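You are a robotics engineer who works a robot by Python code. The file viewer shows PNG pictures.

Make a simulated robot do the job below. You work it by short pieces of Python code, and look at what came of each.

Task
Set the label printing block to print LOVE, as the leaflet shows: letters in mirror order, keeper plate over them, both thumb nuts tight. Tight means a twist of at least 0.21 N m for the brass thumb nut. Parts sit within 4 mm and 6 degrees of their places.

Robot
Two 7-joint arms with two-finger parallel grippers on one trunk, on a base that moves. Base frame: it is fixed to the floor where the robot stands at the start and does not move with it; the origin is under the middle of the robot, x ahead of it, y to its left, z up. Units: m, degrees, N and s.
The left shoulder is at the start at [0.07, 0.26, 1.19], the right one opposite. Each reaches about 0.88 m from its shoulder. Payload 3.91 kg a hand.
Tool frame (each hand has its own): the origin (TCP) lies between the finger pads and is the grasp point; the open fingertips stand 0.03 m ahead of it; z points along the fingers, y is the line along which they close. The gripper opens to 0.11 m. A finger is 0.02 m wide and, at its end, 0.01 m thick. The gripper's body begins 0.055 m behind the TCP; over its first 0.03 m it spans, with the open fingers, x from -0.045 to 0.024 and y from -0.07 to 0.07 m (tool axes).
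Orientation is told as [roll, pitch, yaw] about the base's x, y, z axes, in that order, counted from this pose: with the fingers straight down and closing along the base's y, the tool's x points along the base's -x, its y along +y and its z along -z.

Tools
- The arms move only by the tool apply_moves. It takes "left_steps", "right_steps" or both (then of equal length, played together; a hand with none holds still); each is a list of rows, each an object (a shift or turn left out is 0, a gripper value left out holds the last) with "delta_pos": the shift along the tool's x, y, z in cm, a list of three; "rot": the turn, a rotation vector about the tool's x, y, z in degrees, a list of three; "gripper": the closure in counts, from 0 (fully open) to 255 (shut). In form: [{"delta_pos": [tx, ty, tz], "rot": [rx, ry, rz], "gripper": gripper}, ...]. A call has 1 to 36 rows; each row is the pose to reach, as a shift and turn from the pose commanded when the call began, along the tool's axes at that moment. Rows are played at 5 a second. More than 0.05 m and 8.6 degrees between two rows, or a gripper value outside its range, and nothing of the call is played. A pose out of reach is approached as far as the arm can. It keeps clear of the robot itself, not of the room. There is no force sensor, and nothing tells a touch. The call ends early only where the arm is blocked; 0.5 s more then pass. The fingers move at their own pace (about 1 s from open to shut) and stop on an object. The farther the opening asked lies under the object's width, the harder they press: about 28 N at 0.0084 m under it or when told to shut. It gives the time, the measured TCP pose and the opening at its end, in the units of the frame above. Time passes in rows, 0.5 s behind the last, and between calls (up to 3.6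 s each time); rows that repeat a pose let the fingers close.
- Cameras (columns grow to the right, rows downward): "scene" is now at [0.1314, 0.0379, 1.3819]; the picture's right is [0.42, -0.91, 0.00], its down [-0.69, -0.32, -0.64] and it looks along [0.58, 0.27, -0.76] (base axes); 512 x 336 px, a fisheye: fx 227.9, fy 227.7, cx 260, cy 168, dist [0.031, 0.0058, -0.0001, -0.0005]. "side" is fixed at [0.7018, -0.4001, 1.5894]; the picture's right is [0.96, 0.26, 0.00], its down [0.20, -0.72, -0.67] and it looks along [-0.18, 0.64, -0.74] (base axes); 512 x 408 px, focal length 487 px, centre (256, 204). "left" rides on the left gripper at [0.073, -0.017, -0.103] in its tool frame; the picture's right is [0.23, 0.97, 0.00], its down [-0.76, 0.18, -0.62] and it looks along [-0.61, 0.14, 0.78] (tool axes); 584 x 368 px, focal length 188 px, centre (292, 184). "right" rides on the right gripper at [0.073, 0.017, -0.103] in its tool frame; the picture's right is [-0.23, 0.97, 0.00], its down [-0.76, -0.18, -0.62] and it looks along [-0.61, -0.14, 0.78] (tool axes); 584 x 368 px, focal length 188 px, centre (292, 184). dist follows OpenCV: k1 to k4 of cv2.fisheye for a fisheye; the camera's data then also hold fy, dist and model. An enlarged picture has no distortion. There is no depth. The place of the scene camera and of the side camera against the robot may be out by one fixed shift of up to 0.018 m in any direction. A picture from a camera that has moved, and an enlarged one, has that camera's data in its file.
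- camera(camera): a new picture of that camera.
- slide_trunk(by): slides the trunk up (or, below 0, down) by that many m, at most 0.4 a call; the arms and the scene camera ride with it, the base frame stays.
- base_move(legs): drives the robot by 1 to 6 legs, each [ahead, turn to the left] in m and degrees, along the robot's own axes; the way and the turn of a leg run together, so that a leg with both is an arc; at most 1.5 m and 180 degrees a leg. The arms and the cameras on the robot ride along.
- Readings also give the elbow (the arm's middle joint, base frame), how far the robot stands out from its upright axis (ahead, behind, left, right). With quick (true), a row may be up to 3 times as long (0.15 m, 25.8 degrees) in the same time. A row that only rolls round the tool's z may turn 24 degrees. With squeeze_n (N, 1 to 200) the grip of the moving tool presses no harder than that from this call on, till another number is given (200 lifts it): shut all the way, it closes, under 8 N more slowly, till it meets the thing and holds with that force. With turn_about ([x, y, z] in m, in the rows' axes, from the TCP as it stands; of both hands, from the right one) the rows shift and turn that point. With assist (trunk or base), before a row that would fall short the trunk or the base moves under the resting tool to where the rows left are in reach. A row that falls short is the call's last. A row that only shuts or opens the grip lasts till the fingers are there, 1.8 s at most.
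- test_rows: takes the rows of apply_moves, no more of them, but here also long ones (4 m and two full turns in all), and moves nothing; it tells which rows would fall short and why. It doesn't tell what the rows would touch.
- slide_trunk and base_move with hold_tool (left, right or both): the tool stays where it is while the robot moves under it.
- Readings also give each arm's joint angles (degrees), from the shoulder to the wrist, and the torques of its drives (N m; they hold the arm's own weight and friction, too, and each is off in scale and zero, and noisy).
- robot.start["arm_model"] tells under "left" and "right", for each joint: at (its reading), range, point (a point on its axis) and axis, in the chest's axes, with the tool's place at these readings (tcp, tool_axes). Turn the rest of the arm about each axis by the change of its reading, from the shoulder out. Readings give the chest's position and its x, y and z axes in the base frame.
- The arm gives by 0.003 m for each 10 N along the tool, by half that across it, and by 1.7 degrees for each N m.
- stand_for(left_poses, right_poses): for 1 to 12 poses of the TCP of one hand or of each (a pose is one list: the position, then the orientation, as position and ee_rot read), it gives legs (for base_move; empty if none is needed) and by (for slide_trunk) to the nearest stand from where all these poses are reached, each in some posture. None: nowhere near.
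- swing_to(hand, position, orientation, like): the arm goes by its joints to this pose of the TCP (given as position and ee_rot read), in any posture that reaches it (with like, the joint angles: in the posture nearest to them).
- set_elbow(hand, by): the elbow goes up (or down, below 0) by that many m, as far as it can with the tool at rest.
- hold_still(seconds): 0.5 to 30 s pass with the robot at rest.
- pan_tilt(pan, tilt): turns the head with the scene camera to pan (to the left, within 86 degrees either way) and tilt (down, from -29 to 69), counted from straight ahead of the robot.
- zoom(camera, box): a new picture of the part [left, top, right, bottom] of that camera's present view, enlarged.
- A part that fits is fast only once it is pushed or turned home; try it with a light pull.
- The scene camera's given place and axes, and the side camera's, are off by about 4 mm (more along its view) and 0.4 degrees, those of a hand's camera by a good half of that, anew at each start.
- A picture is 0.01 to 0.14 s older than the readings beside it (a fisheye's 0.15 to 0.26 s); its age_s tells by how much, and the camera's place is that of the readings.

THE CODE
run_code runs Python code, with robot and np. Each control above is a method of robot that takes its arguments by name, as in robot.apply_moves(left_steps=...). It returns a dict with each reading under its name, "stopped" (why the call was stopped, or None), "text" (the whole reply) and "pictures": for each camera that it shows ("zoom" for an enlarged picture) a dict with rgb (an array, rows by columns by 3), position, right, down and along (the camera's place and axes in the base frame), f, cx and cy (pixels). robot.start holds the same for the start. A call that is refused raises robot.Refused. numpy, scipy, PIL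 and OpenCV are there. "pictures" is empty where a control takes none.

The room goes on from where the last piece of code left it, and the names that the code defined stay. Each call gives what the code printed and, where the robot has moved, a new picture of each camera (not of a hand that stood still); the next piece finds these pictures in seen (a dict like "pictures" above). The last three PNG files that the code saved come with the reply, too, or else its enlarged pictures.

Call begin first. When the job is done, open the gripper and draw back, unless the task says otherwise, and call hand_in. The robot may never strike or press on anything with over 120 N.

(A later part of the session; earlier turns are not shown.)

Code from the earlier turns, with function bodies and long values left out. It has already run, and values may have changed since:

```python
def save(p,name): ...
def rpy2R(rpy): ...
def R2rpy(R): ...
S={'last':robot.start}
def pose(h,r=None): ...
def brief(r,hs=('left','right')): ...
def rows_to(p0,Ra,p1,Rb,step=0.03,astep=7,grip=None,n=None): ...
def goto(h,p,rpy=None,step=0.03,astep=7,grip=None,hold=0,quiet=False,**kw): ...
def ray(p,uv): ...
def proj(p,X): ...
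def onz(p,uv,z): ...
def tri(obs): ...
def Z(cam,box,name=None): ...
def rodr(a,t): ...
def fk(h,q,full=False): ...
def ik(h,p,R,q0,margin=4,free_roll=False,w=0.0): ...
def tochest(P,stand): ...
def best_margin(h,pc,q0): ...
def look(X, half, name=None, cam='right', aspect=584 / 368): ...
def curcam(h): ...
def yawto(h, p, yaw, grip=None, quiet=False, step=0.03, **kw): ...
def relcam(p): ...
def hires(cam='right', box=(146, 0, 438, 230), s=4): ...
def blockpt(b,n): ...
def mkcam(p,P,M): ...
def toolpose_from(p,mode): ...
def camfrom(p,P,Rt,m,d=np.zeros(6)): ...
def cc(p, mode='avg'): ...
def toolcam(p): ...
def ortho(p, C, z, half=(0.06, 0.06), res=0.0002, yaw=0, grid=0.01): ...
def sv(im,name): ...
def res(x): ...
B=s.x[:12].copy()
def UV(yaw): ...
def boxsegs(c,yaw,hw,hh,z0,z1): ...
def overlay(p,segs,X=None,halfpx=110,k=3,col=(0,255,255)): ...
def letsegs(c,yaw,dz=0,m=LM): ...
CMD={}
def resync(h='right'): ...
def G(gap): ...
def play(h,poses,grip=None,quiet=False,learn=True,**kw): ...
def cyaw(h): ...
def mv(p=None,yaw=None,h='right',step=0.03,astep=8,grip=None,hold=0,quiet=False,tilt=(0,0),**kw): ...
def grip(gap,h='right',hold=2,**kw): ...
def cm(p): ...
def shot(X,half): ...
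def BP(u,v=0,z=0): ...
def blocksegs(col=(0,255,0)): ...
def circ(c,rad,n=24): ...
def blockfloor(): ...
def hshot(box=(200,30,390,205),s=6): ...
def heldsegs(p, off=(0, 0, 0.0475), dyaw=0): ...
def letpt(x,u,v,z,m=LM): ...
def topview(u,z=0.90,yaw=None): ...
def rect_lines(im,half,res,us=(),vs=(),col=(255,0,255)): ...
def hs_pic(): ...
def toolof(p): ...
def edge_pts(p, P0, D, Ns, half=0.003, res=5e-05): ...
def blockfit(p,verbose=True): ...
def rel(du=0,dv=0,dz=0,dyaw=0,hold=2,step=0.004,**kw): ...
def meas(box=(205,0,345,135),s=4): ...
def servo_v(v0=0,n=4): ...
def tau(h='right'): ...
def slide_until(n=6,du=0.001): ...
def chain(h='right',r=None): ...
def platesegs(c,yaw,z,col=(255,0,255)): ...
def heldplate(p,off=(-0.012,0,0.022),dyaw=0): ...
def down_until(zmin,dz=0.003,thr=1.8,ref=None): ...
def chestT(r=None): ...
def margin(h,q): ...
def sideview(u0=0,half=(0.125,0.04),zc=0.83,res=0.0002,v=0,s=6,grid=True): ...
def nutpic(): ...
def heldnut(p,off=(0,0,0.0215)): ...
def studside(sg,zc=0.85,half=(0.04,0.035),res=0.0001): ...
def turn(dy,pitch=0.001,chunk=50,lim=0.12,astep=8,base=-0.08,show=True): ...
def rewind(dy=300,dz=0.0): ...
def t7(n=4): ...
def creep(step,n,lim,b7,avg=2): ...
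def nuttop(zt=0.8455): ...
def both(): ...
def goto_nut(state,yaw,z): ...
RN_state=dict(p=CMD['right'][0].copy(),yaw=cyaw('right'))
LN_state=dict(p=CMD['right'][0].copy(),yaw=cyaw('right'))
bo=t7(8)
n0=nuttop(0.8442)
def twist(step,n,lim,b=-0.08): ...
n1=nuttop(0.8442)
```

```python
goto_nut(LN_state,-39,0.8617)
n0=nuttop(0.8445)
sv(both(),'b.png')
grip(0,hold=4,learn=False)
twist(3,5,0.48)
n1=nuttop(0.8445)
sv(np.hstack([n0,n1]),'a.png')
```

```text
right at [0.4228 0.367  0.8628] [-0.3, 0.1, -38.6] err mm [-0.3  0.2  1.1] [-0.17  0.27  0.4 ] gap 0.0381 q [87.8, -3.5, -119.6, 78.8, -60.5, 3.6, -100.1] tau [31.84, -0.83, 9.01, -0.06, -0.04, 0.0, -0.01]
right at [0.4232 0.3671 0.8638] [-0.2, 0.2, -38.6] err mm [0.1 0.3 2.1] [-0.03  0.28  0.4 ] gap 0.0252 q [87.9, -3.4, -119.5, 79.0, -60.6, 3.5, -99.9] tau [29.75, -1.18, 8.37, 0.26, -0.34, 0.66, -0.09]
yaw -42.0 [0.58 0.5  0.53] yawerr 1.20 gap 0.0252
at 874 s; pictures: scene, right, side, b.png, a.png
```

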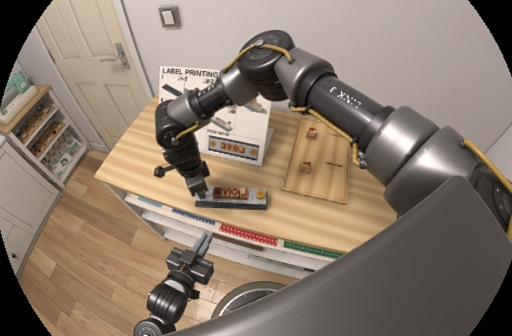

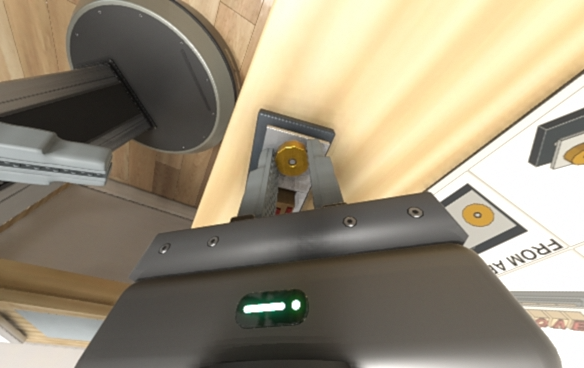

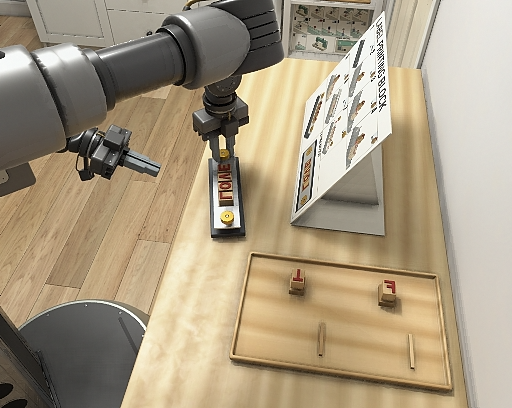

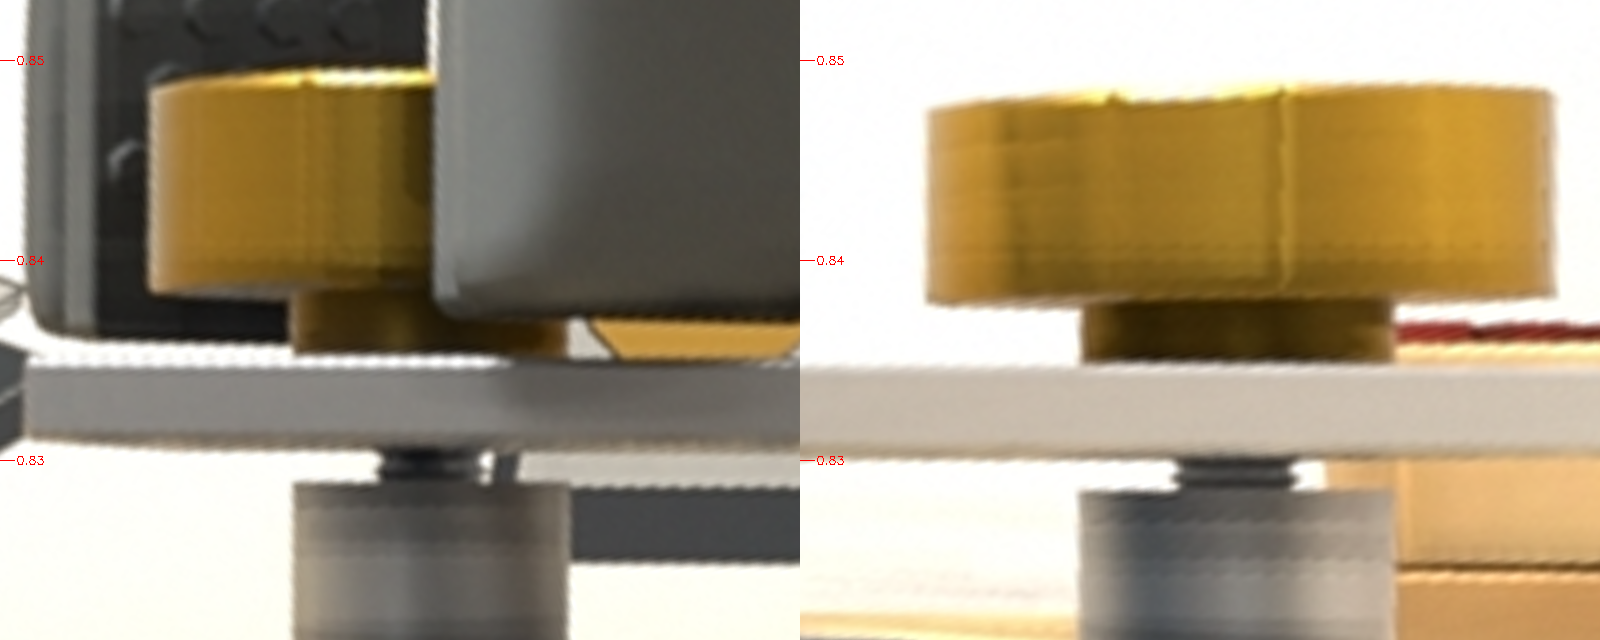

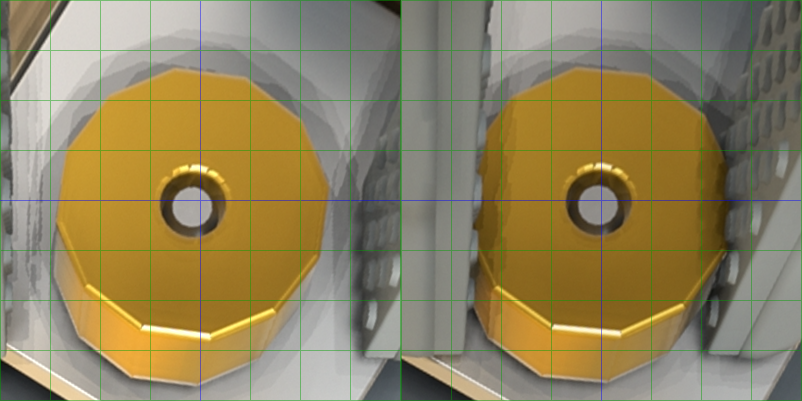

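```python
grip(0.040,hold=2,learn=False,quiet=True)
mv([CMD['right'][0][0],CMD['right'][0][1],0.93],step=0.012,learn=False,quiet=True)
mv(BP(0.017,-0.035,0.95),-160,grip=G(0.11),hold=1)
pF=hshot(box=(170,0,410,150),s=5);blockfit(pF)
sv(ortho(pF,BP(0),0.845,half=(0.13,0.045),res=0.0002,yaw=B[2],grid=0)[0],'a.png')
grip(0.11,h='left',hold=2,quiet=True)
sv(sideview(res=0.00017,half=(0.135,0.04)),'b.png')
```

```text
right at [0.4283 0.2516 0.953 ] [-0.1, 0.0, -159.9] err mm [-0.1 -0.2  3. ] [0.09 0.03 0.1 ] gap 0.1099 q [95.7, 12.7, -110.2, 114.9, -70.4, -2.8, 38.2] tau [27.11, -0.12, 9.32, 0.21, 0.01, 0.06, -0.15]
block seen off by du -0.37 dv 0.33 yaw -0.03 width 0.37 n 241,6 inl 246 | tool on block u 17.55 v -35.26 yaw -180.10 z 0.9517 rp [-0.0938  0.0166]
at 882 s; pictures: scene, right, left, side, a.png, b.png
```

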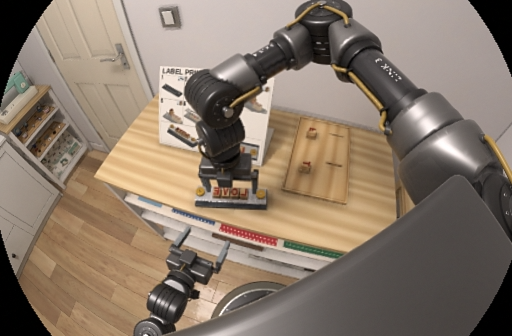

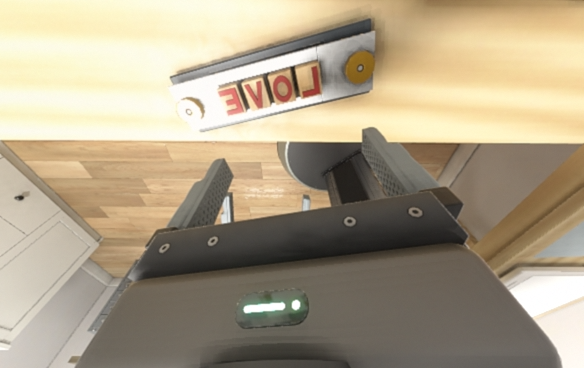

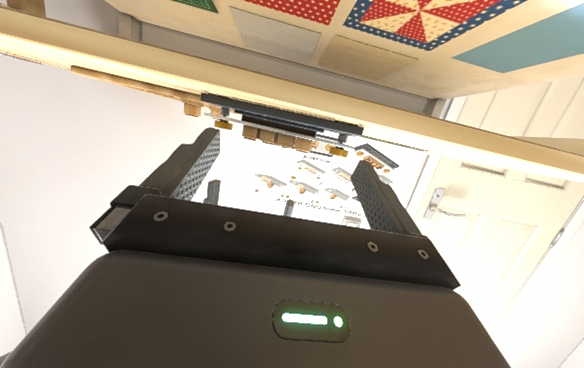

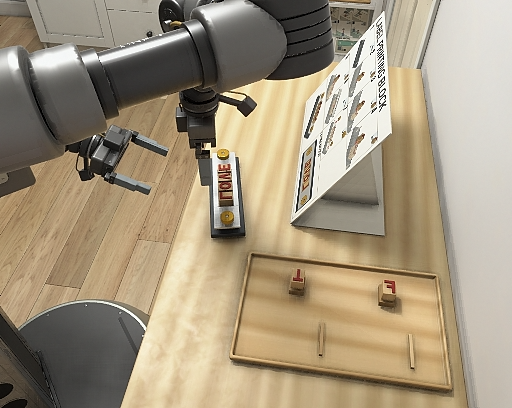

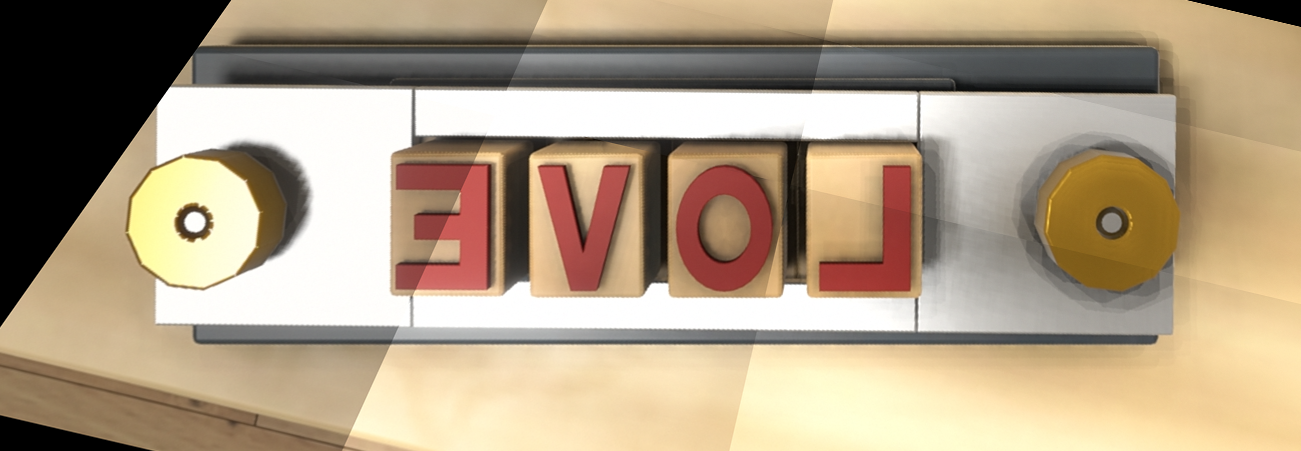

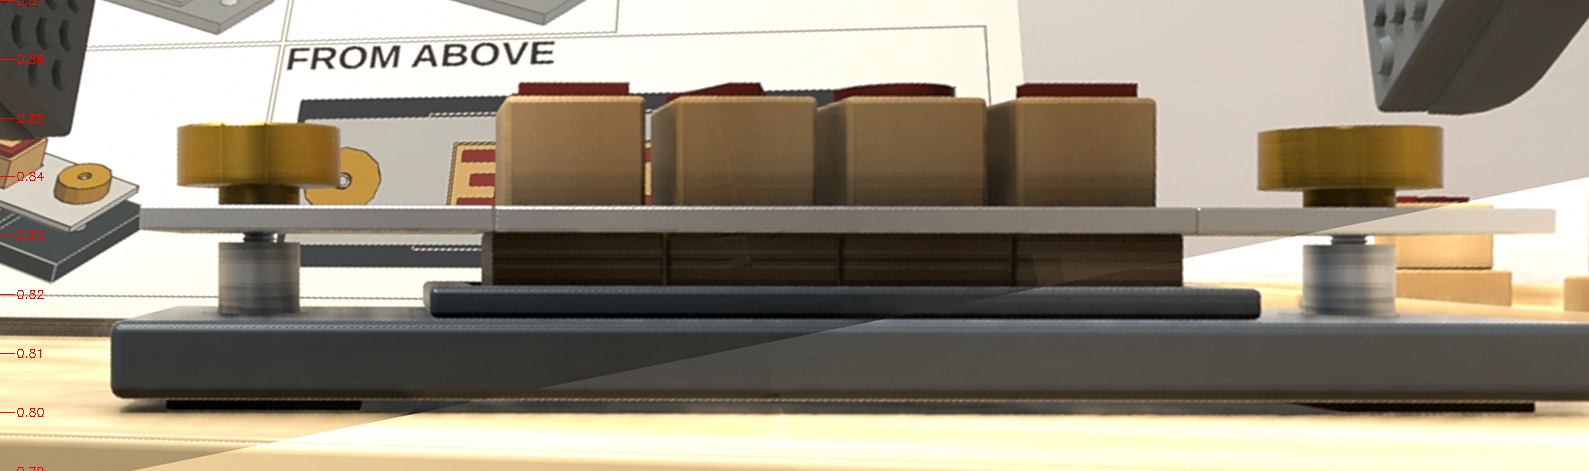

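```python
a0=both()
mv([0.42,0.16,1.08],-120,step=0.025)
r=robot.hold_still(seconds=5);S['last']=r
a1=both()
sv(np.vstack([a0,a1]),'a.png')
r=goto('left',[0.14,0.40,0.90],None,step=0.025)
save(Z('scene',[150,100,360,225]),'b.png')
print(r['right_finger_gap'],r['left_finger_gap'])
```

```text
right at [0.4182 0.1618 1.0843] [-0.2, -0.1, -120.1] err mm [-1.8  1.8  4.3] [ 0.01  0.22 -0.1 ] gap 0.1099 q [116.8, 21.4, -105.1, 140.3, -67.5, 12.2, 15.5] tau [22.66, -0.99, 7.81, -1.1, -0.09, 0.13, -0.15]
left [0.1384, 0.4001, 0.9014] [-0.3, -68.0, 4.9] gap 0.1096 q [-18.2, 58.2, -37.5, 132.3, 6.2, -14.6, 30.6] tau [5.83, 12.12, 2.93, 4.77, 0.79, 0.87, 0.24]
t 890.7 stopped None
0.1099 0.1096
at 891 s; pictures: scene, right, left, side, a.png, b.png
```

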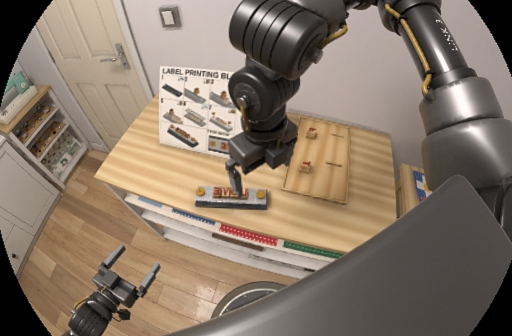

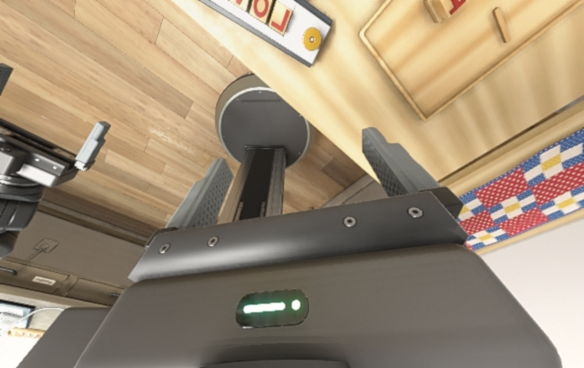

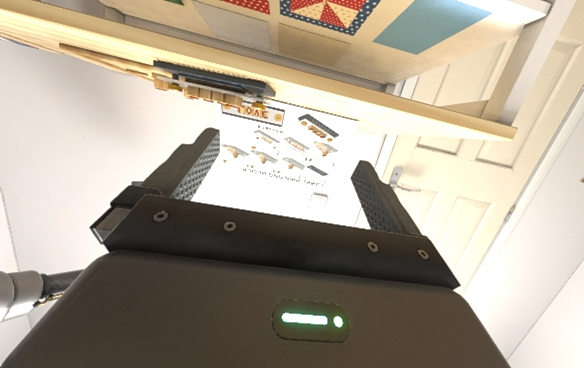

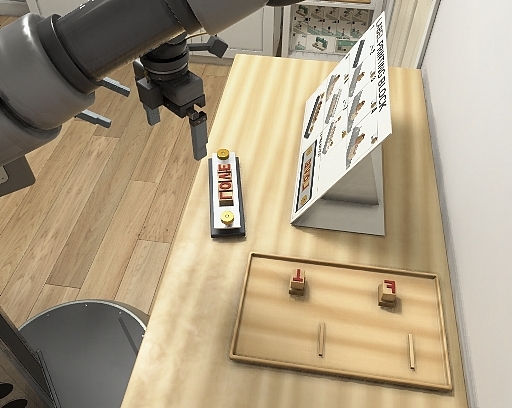

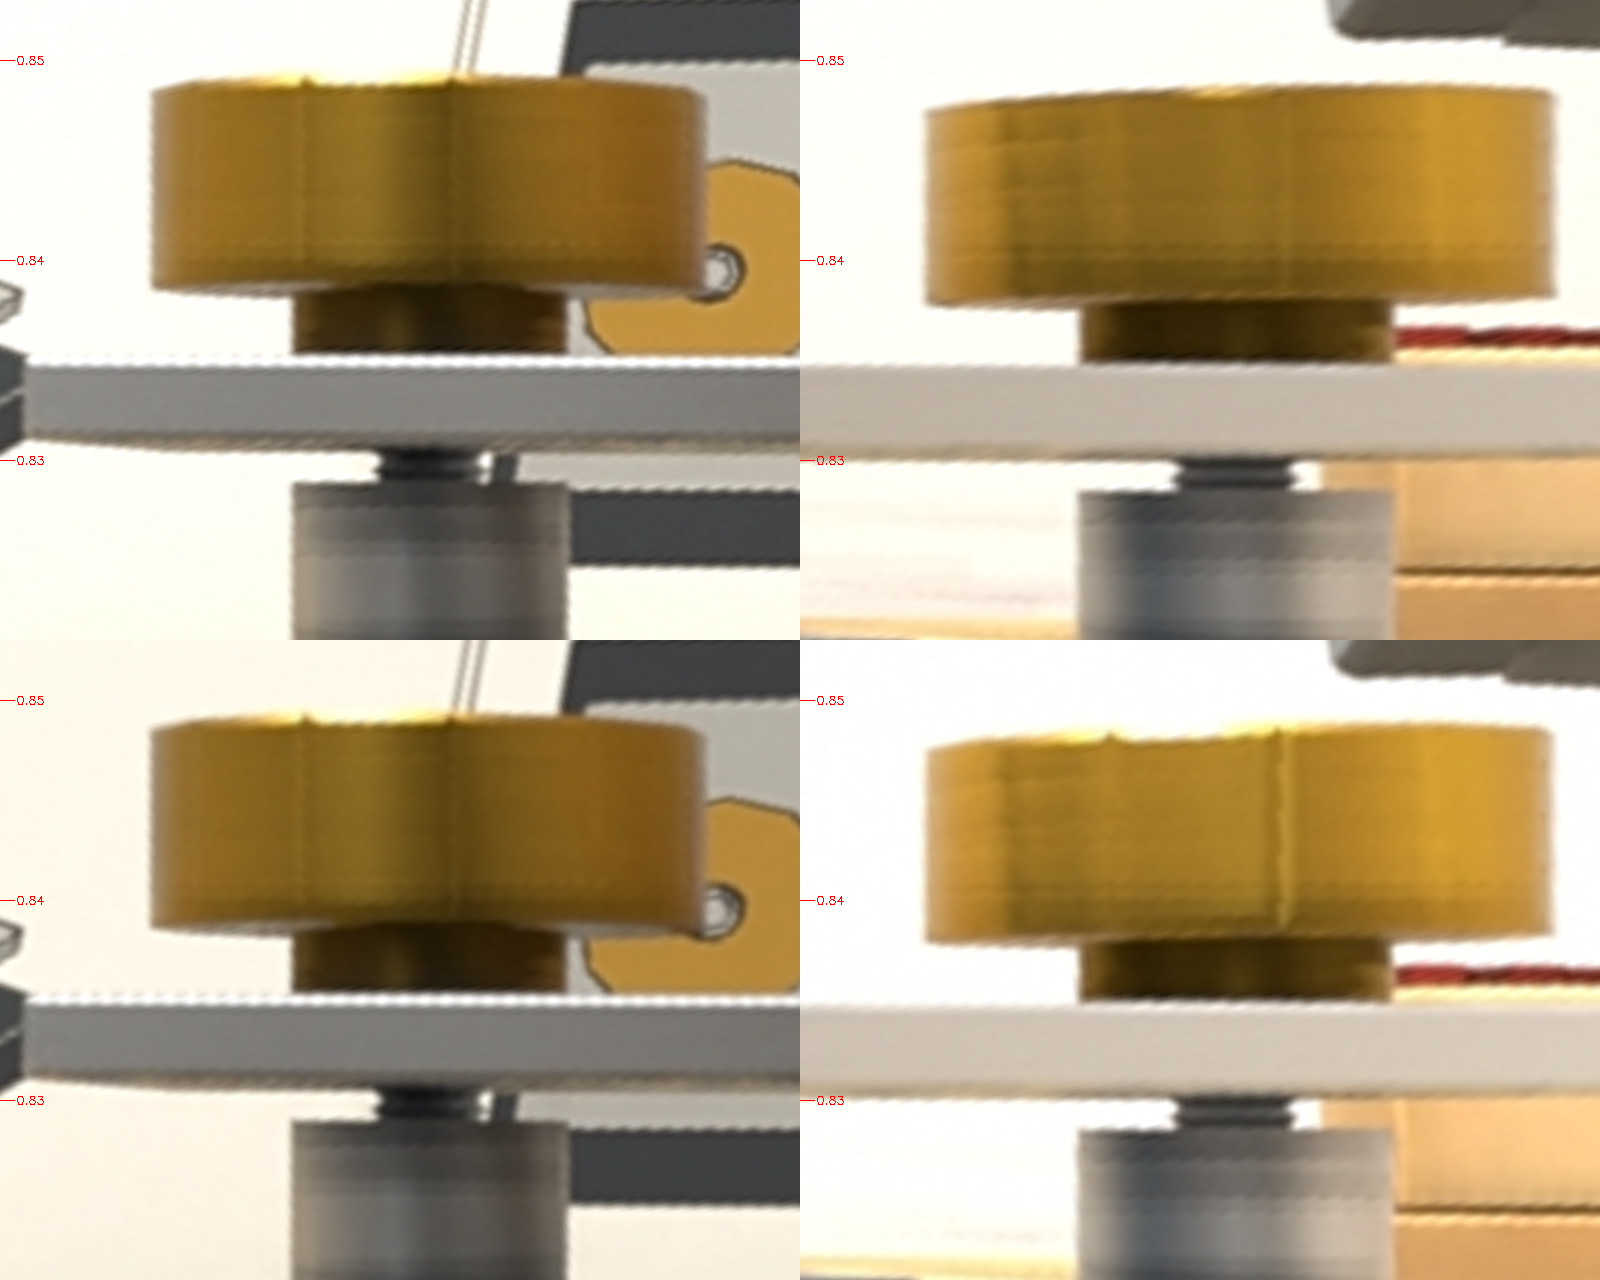

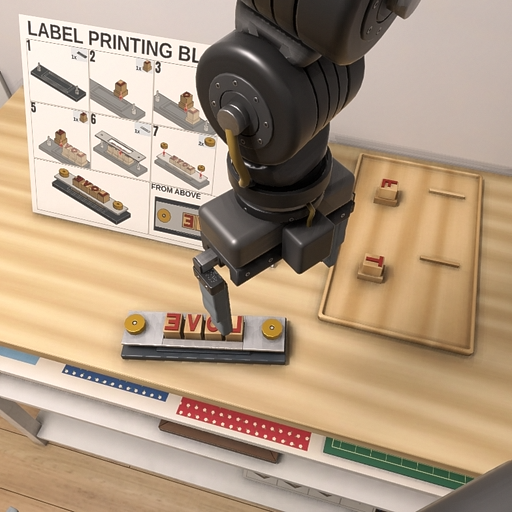

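Request:
hand_in()

```text
Handed in.
```

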